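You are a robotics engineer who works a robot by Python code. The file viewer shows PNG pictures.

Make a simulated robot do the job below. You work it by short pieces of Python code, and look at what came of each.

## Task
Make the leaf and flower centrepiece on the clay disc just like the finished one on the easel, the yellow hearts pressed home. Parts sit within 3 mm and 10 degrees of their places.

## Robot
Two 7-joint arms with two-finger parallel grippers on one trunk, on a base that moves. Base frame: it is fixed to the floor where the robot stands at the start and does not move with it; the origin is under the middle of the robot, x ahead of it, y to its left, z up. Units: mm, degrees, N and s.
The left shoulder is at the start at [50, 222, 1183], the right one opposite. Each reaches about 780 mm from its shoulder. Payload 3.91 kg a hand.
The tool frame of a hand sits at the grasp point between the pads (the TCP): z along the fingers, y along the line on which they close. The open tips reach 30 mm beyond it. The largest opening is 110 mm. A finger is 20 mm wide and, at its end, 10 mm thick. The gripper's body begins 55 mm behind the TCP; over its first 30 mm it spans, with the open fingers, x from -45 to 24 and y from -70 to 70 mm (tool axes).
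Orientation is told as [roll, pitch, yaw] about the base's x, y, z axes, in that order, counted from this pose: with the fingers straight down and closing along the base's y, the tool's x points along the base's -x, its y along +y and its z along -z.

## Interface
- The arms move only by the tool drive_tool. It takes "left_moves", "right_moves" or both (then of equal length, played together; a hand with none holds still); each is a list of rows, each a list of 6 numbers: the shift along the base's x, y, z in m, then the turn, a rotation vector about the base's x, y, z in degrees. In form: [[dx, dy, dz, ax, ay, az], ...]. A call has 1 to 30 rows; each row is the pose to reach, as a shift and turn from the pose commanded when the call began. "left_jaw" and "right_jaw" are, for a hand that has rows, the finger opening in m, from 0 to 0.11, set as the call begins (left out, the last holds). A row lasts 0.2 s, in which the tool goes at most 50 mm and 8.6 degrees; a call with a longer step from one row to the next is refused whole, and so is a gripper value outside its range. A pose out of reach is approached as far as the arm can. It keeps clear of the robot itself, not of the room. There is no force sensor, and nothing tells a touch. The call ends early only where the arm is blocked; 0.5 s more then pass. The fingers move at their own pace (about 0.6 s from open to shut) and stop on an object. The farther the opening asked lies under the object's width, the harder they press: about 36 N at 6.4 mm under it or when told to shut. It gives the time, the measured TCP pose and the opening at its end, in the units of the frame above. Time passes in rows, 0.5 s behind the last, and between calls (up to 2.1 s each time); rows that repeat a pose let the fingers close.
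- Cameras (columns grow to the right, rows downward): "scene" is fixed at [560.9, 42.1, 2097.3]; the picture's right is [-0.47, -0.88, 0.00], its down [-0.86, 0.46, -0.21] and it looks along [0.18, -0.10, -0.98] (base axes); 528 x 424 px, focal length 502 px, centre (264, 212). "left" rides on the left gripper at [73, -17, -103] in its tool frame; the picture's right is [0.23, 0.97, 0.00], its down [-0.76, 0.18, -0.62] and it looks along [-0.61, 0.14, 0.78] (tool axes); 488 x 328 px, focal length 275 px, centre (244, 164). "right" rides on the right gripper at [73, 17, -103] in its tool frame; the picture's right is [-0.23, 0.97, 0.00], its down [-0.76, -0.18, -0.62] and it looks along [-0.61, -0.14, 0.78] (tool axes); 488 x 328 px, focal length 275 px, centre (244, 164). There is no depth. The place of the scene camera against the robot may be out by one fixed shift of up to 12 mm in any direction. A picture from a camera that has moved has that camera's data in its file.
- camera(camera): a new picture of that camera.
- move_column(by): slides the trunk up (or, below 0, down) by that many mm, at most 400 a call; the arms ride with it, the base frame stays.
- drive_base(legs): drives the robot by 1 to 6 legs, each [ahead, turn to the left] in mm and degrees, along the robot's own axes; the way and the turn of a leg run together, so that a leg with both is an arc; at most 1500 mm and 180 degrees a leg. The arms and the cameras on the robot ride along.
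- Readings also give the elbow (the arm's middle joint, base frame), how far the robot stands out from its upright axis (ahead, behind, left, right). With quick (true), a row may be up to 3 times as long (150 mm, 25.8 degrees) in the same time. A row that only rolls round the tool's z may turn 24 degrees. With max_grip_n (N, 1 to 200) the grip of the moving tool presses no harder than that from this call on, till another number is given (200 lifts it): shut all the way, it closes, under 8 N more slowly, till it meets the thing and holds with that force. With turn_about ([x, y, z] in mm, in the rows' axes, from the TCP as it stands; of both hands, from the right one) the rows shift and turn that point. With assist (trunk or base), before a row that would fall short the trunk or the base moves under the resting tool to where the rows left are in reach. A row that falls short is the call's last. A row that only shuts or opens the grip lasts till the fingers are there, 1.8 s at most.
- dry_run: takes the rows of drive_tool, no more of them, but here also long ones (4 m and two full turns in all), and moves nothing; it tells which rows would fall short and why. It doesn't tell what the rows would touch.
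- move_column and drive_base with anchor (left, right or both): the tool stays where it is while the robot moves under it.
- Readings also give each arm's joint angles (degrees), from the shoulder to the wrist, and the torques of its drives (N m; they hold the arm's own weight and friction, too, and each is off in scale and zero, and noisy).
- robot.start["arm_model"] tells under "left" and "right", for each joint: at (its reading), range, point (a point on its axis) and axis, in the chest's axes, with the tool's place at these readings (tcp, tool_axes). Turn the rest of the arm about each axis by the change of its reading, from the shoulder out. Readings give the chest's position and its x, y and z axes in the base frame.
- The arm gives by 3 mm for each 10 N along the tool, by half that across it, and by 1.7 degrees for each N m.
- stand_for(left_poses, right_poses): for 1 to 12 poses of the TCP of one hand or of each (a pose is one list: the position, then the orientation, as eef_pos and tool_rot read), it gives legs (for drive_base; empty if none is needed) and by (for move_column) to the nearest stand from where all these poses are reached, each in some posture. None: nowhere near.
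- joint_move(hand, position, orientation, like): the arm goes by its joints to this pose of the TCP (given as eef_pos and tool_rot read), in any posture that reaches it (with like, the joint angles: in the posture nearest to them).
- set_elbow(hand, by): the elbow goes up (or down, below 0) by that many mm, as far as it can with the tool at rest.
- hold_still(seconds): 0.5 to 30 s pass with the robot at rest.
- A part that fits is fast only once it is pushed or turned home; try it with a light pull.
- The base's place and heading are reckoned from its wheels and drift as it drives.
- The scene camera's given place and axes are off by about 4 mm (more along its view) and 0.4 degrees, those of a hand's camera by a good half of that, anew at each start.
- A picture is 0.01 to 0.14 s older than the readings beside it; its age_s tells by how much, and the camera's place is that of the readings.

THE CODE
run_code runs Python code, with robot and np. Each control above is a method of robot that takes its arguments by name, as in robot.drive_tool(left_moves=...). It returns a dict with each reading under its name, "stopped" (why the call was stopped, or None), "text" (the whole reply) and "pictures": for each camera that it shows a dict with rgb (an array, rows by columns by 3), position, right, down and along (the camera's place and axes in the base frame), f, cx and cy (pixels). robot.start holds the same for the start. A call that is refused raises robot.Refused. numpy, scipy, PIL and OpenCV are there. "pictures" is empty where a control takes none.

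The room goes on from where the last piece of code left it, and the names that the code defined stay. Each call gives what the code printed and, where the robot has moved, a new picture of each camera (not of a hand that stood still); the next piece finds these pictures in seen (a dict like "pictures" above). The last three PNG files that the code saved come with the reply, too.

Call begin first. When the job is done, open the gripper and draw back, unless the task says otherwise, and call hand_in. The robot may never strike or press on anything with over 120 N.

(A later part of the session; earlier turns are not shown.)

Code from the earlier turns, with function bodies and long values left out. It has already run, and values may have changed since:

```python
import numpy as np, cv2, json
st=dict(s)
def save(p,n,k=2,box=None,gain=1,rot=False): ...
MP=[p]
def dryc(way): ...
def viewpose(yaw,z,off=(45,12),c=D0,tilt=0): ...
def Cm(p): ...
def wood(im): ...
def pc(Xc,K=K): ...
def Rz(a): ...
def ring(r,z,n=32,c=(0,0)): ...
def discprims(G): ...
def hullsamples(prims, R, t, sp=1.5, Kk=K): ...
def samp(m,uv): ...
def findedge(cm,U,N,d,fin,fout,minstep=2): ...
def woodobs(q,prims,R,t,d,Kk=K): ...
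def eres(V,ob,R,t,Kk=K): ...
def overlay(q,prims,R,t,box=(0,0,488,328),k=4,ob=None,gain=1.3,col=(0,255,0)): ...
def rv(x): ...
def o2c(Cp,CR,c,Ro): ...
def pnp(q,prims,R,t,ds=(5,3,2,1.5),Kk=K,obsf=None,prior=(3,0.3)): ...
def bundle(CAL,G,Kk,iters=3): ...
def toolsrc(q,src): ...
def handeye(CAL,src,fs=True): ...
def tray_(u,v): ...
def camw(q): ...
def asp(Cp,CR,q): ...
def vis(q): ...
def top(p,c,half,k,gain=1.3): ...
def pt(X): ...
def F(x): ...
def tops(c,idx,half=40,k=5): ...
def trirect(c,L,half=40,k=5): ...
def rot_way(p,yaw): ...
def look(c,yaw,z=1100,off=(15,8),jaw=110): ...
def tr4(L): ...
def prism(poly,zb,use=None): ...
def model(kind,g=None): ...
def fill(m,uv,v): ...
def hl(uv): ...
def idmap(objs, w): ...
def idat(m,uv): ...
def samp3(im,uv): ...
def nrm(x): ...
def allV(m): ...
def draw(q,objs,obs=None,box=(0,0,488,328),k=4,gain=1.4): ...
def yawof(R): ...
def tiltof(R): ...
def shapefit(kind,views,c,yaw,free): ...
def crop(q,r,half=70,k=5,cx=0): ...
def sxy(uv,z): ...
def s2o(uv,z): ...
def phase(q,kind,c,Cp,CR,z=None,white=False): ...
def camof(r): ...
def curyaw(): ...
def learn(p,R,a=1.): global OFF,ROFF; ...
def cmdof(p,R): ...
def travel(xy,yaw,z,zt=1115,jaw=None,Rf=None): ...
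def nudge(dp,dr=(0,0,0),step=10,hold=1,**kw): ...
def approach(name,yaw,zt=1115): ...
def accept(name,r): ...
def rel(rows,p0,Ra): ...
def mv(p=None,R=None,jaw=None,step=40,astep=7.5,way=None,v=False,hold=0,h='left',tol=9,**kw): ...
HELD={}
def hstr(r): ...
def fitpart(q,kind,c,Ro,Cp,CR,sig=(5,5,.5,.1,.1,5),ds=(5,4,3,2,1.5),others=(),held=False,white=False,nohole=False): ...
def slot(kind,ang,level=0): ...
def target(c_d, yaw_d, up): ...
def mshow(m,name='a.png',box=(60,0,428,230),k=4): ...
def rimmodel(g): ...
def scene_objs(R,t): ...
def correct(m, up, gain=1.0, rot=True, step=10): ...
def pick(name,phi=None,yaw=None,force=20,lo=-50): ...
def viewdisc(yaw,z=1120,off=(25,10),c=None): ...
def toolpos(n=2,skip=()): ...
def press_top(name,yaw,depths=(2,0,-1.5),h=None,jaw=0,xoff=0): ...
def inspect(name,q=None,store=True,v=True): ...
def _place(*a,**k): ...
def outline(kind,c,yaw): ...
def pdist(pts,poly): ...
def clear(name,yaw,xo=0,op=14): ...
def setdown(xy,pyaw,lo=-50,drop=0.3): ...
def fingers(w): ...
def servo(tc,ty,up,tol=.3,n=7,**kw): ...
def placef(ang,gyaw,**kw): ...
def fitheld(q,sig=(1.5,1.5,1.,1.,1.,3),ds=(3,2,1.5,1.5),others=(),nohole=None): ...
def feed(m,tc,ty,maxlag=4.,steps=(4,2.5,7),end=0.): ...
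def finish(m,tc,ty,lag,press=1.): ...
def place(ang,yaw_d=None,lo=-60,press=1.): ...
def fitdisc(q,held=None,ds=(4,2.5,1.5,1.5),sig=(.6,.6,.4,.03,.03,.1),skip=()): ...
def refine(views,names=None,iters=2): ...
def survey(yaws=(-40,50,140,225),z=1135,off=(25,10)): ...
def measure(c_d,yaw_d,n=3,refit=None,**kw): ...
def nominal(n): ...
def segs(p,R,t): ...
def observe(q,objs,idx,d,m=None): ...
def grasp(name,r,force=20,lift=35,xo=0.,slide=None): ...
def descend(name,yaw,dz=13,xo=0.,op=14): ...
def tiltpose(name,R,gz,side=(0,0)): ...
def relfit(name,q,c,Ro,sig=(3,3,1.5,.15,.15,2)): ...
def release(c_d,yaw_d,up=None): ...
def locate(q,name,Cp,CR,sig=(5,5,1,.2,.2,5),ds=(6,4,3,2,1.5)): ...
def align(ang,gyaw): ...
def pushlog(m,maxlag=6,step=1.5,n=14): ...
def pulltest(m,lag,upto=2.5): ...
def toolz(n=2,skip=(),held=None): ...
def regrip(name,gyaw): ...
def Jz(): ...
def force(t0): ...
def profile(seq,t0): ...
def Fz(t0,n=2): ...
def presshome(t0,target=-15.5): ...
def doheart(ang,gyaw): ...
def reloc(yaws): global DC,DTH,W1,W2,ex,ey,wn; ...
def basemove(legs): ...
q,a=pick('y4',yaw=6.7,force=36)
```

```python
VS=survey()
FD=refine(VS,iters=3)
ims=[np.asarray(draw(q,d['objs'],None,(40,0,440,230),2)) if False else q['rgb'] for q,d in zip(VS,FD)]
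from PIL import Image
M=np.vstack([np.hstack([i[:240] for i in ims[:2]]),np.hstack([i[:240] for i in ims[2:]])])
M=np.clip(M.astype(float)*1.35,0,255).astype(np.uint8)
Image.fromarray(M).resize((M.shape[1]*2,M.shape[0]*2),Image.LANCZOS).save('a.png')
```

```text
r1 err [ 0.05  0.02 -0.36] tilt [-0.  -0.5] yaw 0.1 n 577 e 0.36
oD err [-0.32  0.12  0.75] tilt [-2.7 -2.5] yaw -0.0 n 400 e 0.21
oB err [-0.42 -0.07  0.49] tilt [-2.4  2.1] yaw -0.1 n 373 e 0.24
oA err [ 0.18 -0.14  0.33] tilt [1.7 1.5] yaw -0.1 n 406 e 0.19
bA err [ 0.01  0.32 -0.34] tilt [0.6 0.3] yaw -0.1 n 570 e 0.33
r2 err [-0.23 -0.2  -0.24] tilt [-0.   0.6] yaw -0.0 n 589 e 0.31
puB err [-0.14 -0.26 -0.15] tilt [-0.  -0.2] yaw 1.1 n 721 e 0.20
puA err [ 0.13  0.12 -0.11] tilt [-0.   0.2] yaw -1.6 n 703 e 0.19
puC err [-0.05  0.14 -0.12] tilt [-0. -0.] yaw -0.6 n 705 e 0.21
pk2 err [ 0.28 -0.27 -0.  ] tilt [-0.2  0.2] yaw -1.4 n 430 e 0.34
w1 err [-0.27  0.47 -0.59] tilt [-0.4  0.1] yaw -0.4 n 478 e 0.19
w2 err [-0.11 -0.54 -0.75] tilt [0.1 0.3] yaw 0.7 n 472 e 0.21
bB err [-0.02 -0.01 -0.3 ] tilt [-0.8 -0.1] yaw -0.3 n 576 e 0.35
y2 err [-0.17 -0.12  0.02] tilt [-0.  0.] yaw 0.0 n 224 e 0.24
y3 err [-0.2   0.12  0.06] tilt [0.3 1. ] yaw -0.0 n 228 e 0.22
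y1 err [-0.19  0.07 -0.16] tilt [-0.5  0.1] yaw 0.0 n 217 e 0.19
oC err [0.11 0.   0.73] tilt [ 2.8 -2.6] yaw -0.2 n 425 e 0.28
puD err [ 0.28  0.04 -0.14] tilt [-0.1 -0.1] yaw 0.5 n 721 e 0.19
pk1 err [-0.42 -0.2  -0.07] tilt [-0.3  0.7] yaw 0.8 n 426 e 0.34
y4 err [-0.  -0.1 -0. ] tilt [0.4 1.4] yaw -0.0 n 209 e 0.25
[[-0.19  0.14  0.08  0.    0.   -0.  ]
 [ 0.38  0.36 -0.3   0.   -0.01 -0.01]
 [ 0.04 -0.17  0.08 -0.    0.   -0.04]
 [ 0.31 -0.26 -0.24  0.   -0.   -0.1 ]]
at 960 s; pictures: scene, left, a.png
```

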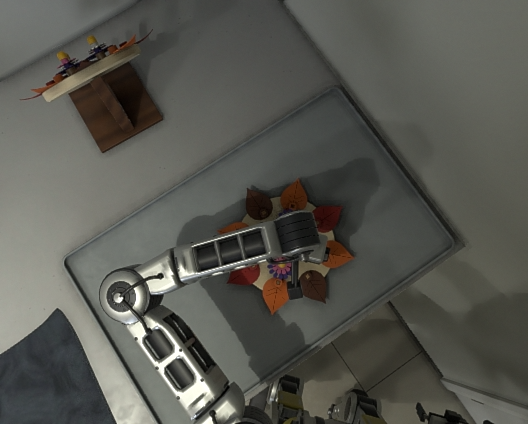

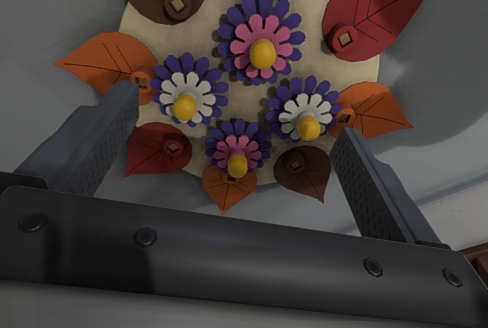

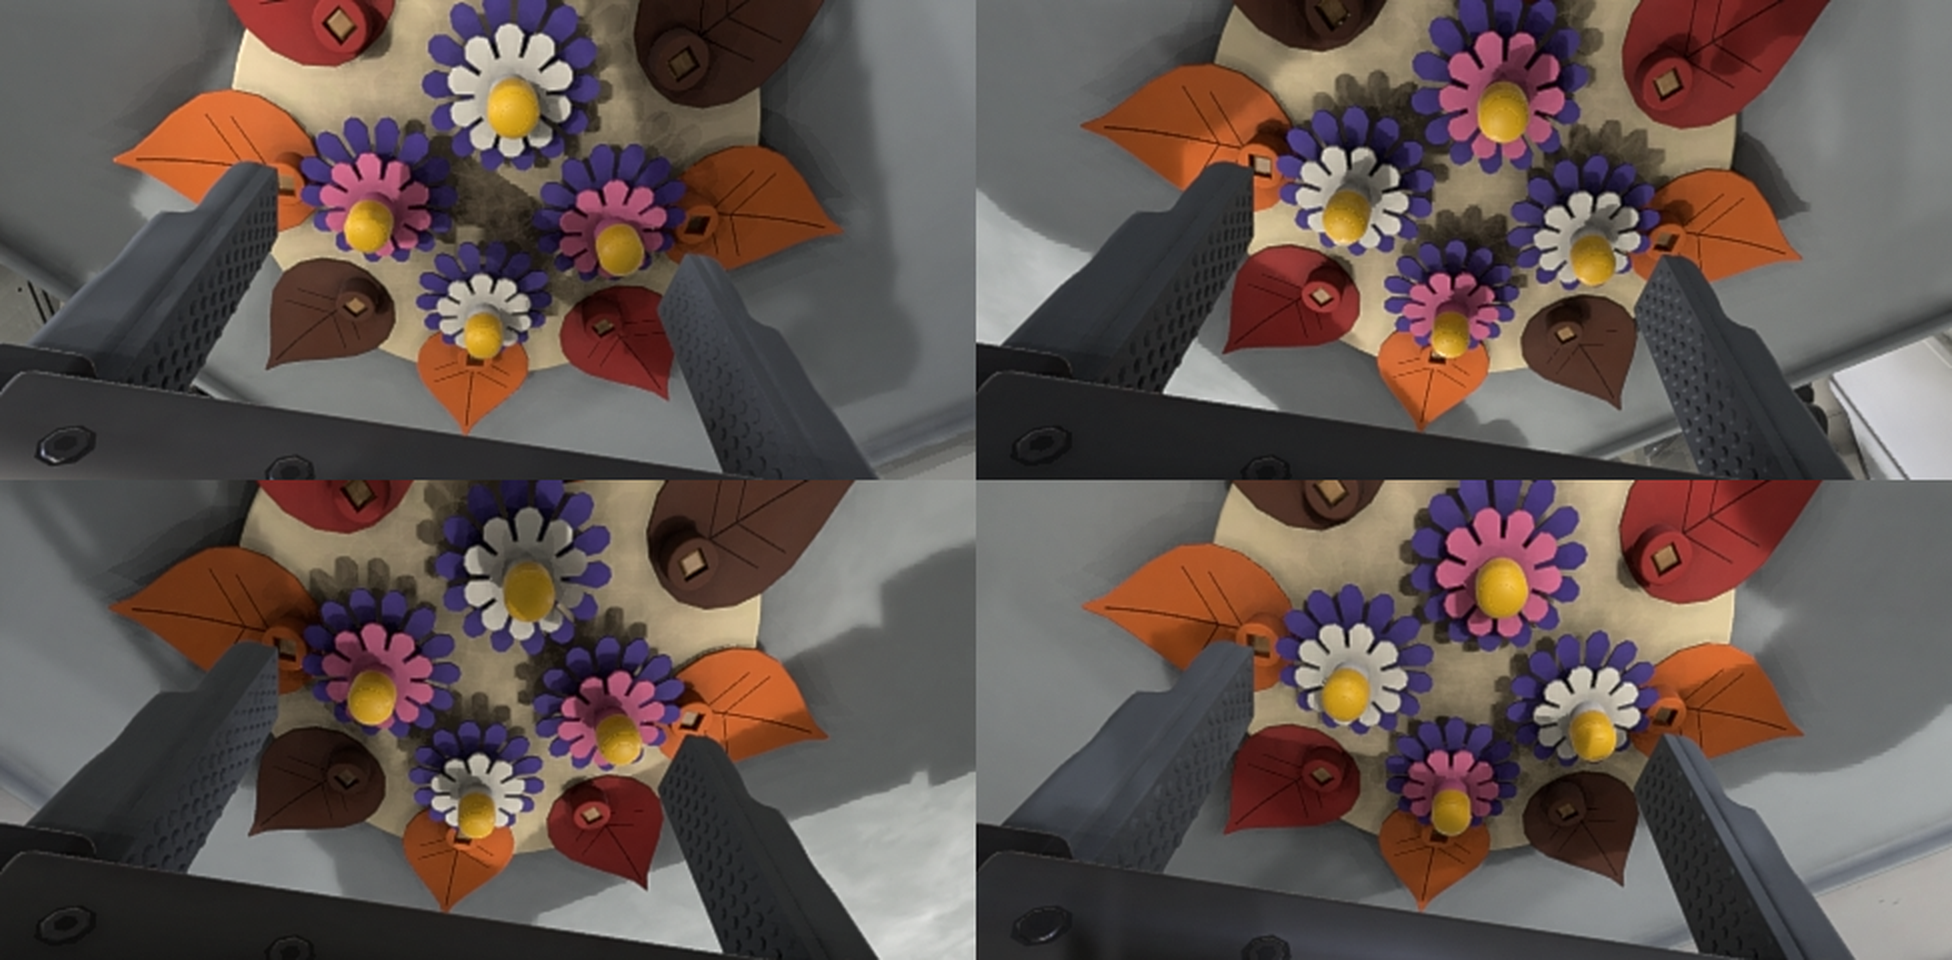

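```python
travel((600,260),60,1220,zt=1220,jaw=105)
print(st['left_eef_pos'],st['left_grip_width'])
def isq(v): return isinstance(v,dict) and 'rgb' in v and 'along' in v
for k,v in list(globals().items()):
    if isq(v): print(k,np.round(v['position']),np.round(v['along'],2))
    elif isinstance(v,(list,tuple)) and len(v) and isq(v[0]): print(k,len(v),[ (np.round(x['position']).tolist(),np.round(x['along'],2).tolist()) for x in v[:4] if isq(x)])
```

```text
Traceback (most recent call last):
  File "code110", line 1, in <module>
    travel((600,260),60,1220,zt=1220,jaw=105)
    ~~~~~~^^^^^^^^^^^^^^^^^^^^^^^^^^^^^^^^^^^
  File "code46", line 21, in travel
    if not d.startswith('every'): raise RuntimeError(d)
                                  ^^^^^^^^^^^^^^^^^^^^^
RuntimeError: left hand would fall short: row 6, 7, 8, 9 (row 6: joint 1, 6 at its end (1 is at the shoulder); short by 46.0 mm and 14.0 degrees; another posture of the arm reaches the last pose; with assist the robot looks for a place from which the rows are in reach)
at 960 s; pictures: scene
```

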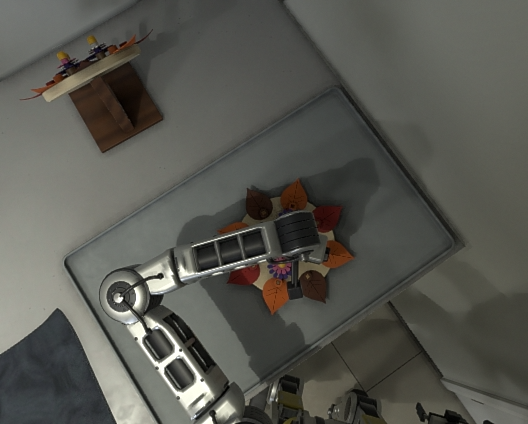

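```python
travel((700,100),60,1185,zt=1185,jaw=105)
travel((600,335),100,1185,zt=1185,jaw=105)
print(st['left_eef_pos'],st['left_grip_width'])
def isq(v): return isinstance(v,dict) and 'rgb' in v and 'along' in v
for k,v in list(globals().items()):
    if isq(v): print(k,np.round(v['position']),np.round(v['along'],2))
    elif isinstance(v,(list,tuple)) and len(v) and isq(v[0]): print(k,len(v),[ (np.round(x['position']).tolist(),np.round(x['along'],2).tolist()) for x in v[:4] if isq(x)])
```

```text
[599.7, 336.6, 1186.4] 105.3
sc [ 561.   42. 2097.] [ 0.18 -0.1  -0.98]
pics 7 [([341.0, 172.0, 1409.0], [0.77, 0.62, 0.14]), ([336.0, 213.0, 1438.0], [0.37, 0.92, -0.13]), ([336.0, 218.0, 1441.0], [0.29, 0.95, -0.15]), ([614.0, 205.0, 1353.0], [-0.62, -0.04, -0.78])]
q [ 579. -291. 1167.] [ 0.58  0.21 -0.78]
pA [ 487.  327. 1173.] [-0.84 -0.46 -0.29]
pB [ 347.  494. 1157.] [-0.6  -0.76 -0.23]
pE [ 367.  135. 1332.] [ 0.92  0.14 -0.37]
sc2 [ 561.   42. 2097.] [ 0.18 -0.1  -0.98]
pl [ 262.   44. 1426.] [ 0.61  0.14 -0.78]
MP 5 [([987.0, 117.0, 1513.0], [0.07, -0.14, -0.99]), ([1081.0, 136.0, 1488.0], [0.13, -0.14, -0.98]), ([1102.0, 237.0, 1446.0], [0.18, -0.22, -0.96]), ([1104.0, 155.0, 1442.0], [0.15, -0.17, -0.97])]
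CAL 12 [([616.0, -158.0, 1232.0], [0.37, 0.5, -0.78]), ([580.0, -87.0, 1217.0], [0.61, 0.14, -0.78]), ([584.0, 4.0, 1237.0], [0.53, -0.33, -0.78]), ([655.0, 28.0, 1216.0], [0.25, -0.57, -0.78])]
PV 12 [([616.0, -158.0, 1229.0], [0.37, 0.5, -0.78]), ([580.0, -87.0, 1214.0], [0.61, 0.14, -0.78]), ([585.0, 4.0, 1234.0], [0.53, -0.33, -0.78]), ([655.0, 29.0, 1214.0], [0.25, -0.58, -0.78])]
SV 13 [([820.0, 65.0, 1182.0], [0.18, 0.59, -0.79]), ([753.0, 155.0, 1182.0], [0.62, -0.08, -0.78]), ([919.0, 116.0, 1181.0], [-0.56, 0.28, -0.78]), ([856.0, 107.0, 1176.0], [-0.55, 0.28, -0.78])]
A 4 [([856.0, 106.0, 1174.0], [-0.56, 0.28, -0.78]), ([770.0, 55.0, 1174.0], [0.08, 0.62, -0.78]), ([694.0, 117.0, 1174.0], [0.61, 0.14, -0.78]), ([711.0, 193.0, 1174.0], [0.46, -0.42, -0.78])]
LV 4 [([856.0, 107.0, 1176.0], [-0.55, 0.28, -0.78]), ([770.0, 55.0, 1176.0], [0.08, 0.62, -0.78]), ([694.0, 116.0, 1176.0], [0.6, 0.14, -0.79]), ([710.0, 193.0, 1177.0], [0.46, -0.42, -0.79])]
PUV 3 [([769.0, 62.0, 1168.0], [0.62, -0.07, -0.78]), ([837.0, -21.0, 1168.0], [0.18, 0.6, -0.78]), ([933.0, 28.0, 1170.0], [-0.56, 0.28, -0.78])]
PKV 3 [([868.0, -227.0, 1177.0], [-0.6, 0.18, -0.78]), ([764.0, -292.0, 1177.0], [0.18, 0.6, -0.78]), ([699.0, -192.0, 1178.0], [0.6, -0.18, -0.78])]
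qs 4 [([509.0, -236.0, 1204.0], [0.42, -0.46, -0.78]), ([541.0, -224.0, 1190.0], [0.03, -0.62, -0.78]), ([496.0, -100.0, 1195.0], [0.19, -0.59, -0.78]), ([448.0, -267.0, 1192.0], [0.61, 0.15, -0.78])]
VS 4 [([734.0, 24.0, 1237.0], [-0.33, -0.53, -0.78]), ([776.0, -105.0, 1238.0], [-0.56, 0.28, -0.78]), ([643.0, -155.0, 1238.0], [0.28, 0.56, -0.78]), ([593.0, -22.0, 1240.0], [0.56, -0.28, -0.78])]
qq [ 584.    4. 1237.] [ 0.53 -0.33 -0.78]
at 966 s; pictures: scene, left
```

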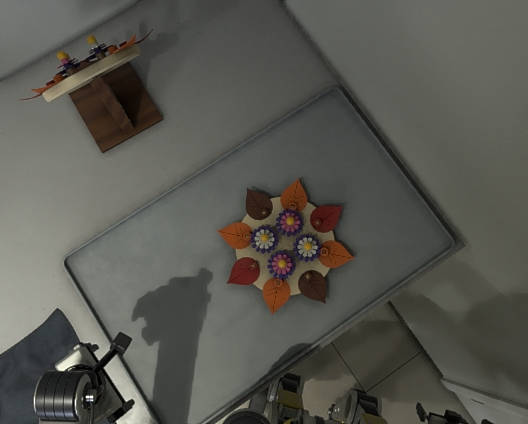

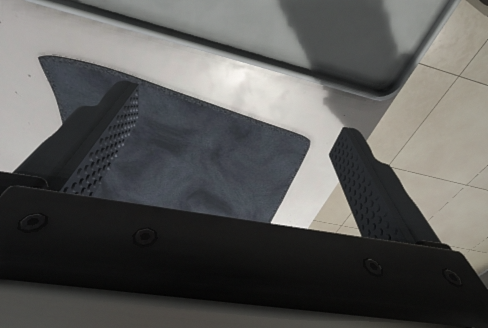

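```python
ims=[np.clip(x['rgb'].astype(float)*1.3,0,255).astype(np.uint8) for x in MP]
sc_=np.asarray(Image.fromarray(seen['scene']['rgb'][165:329,165:409]).resize((488,328),Image.LANCZOS))
M=np.vstack([np.hstack(ims[:3]),np.hstack(ims[3:5]+[np.clip(sc_*1.3,0,255).astype(np.uint8)])])
Image.fromarray(M).resize((int(M.shape[1]*1.35),int(M.shape[0]*1.35)),Image.LANCZOS).save('a.png')
```

```text
at 966 s; pictures: a.png
```

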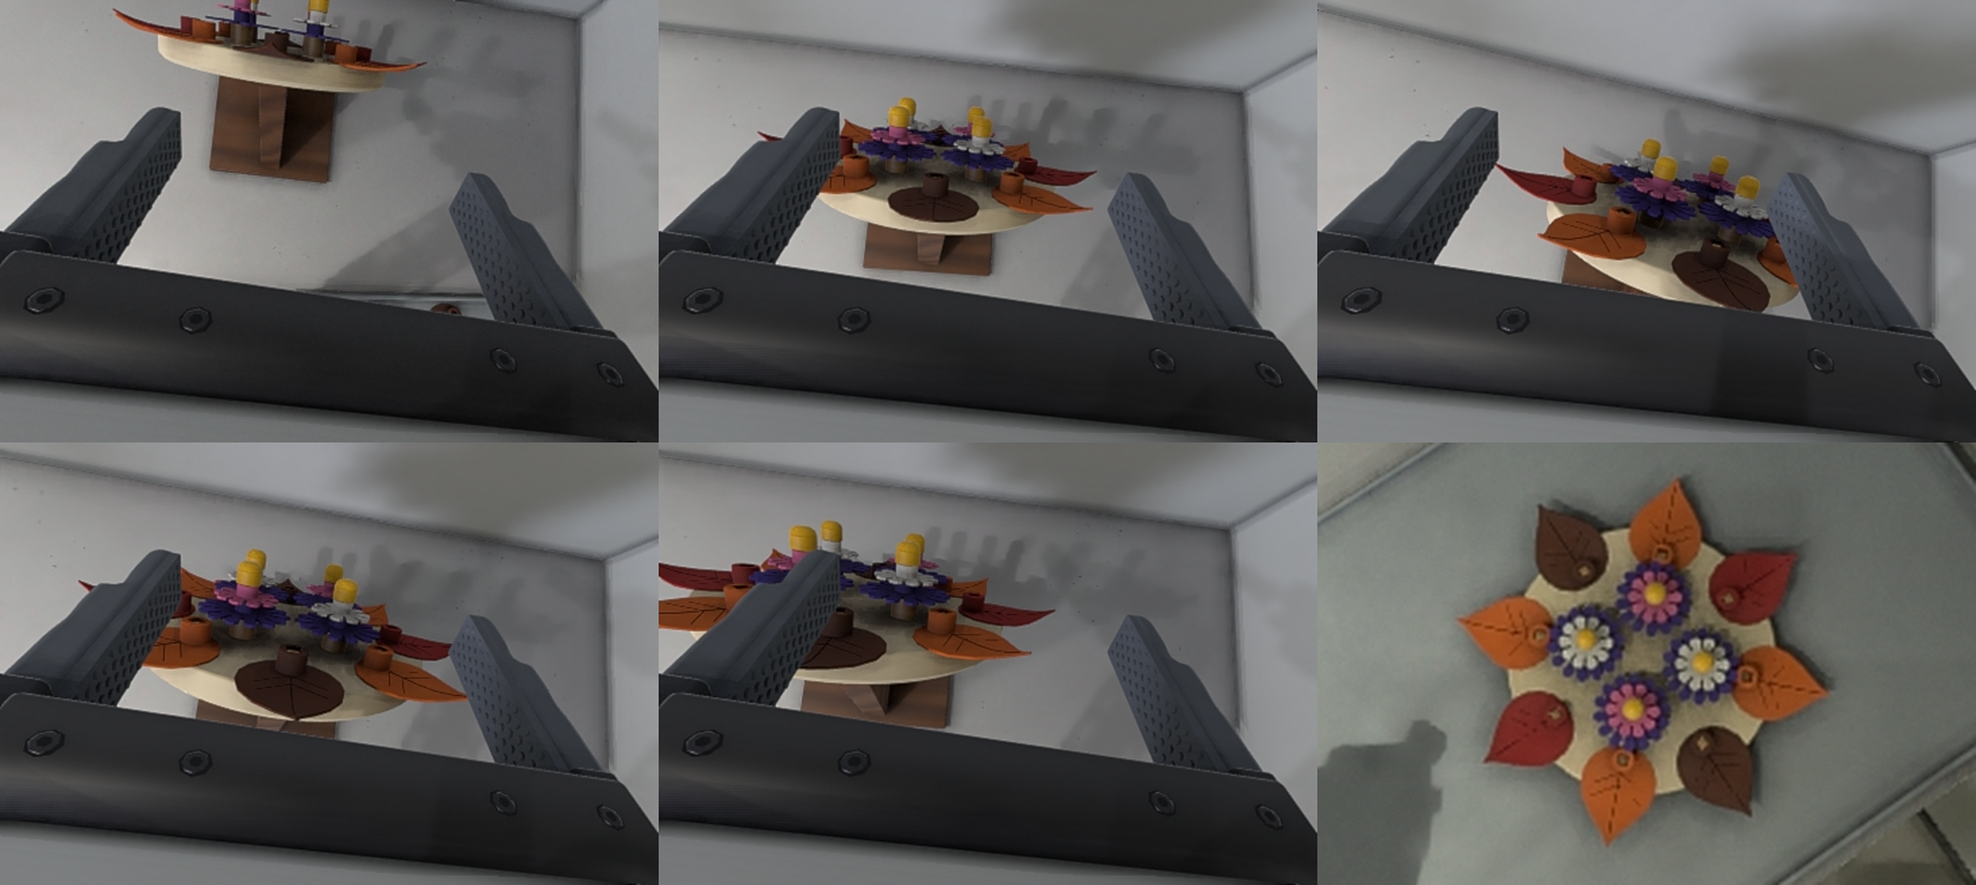

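Request:
hand_in()

```text
Handed in.
```

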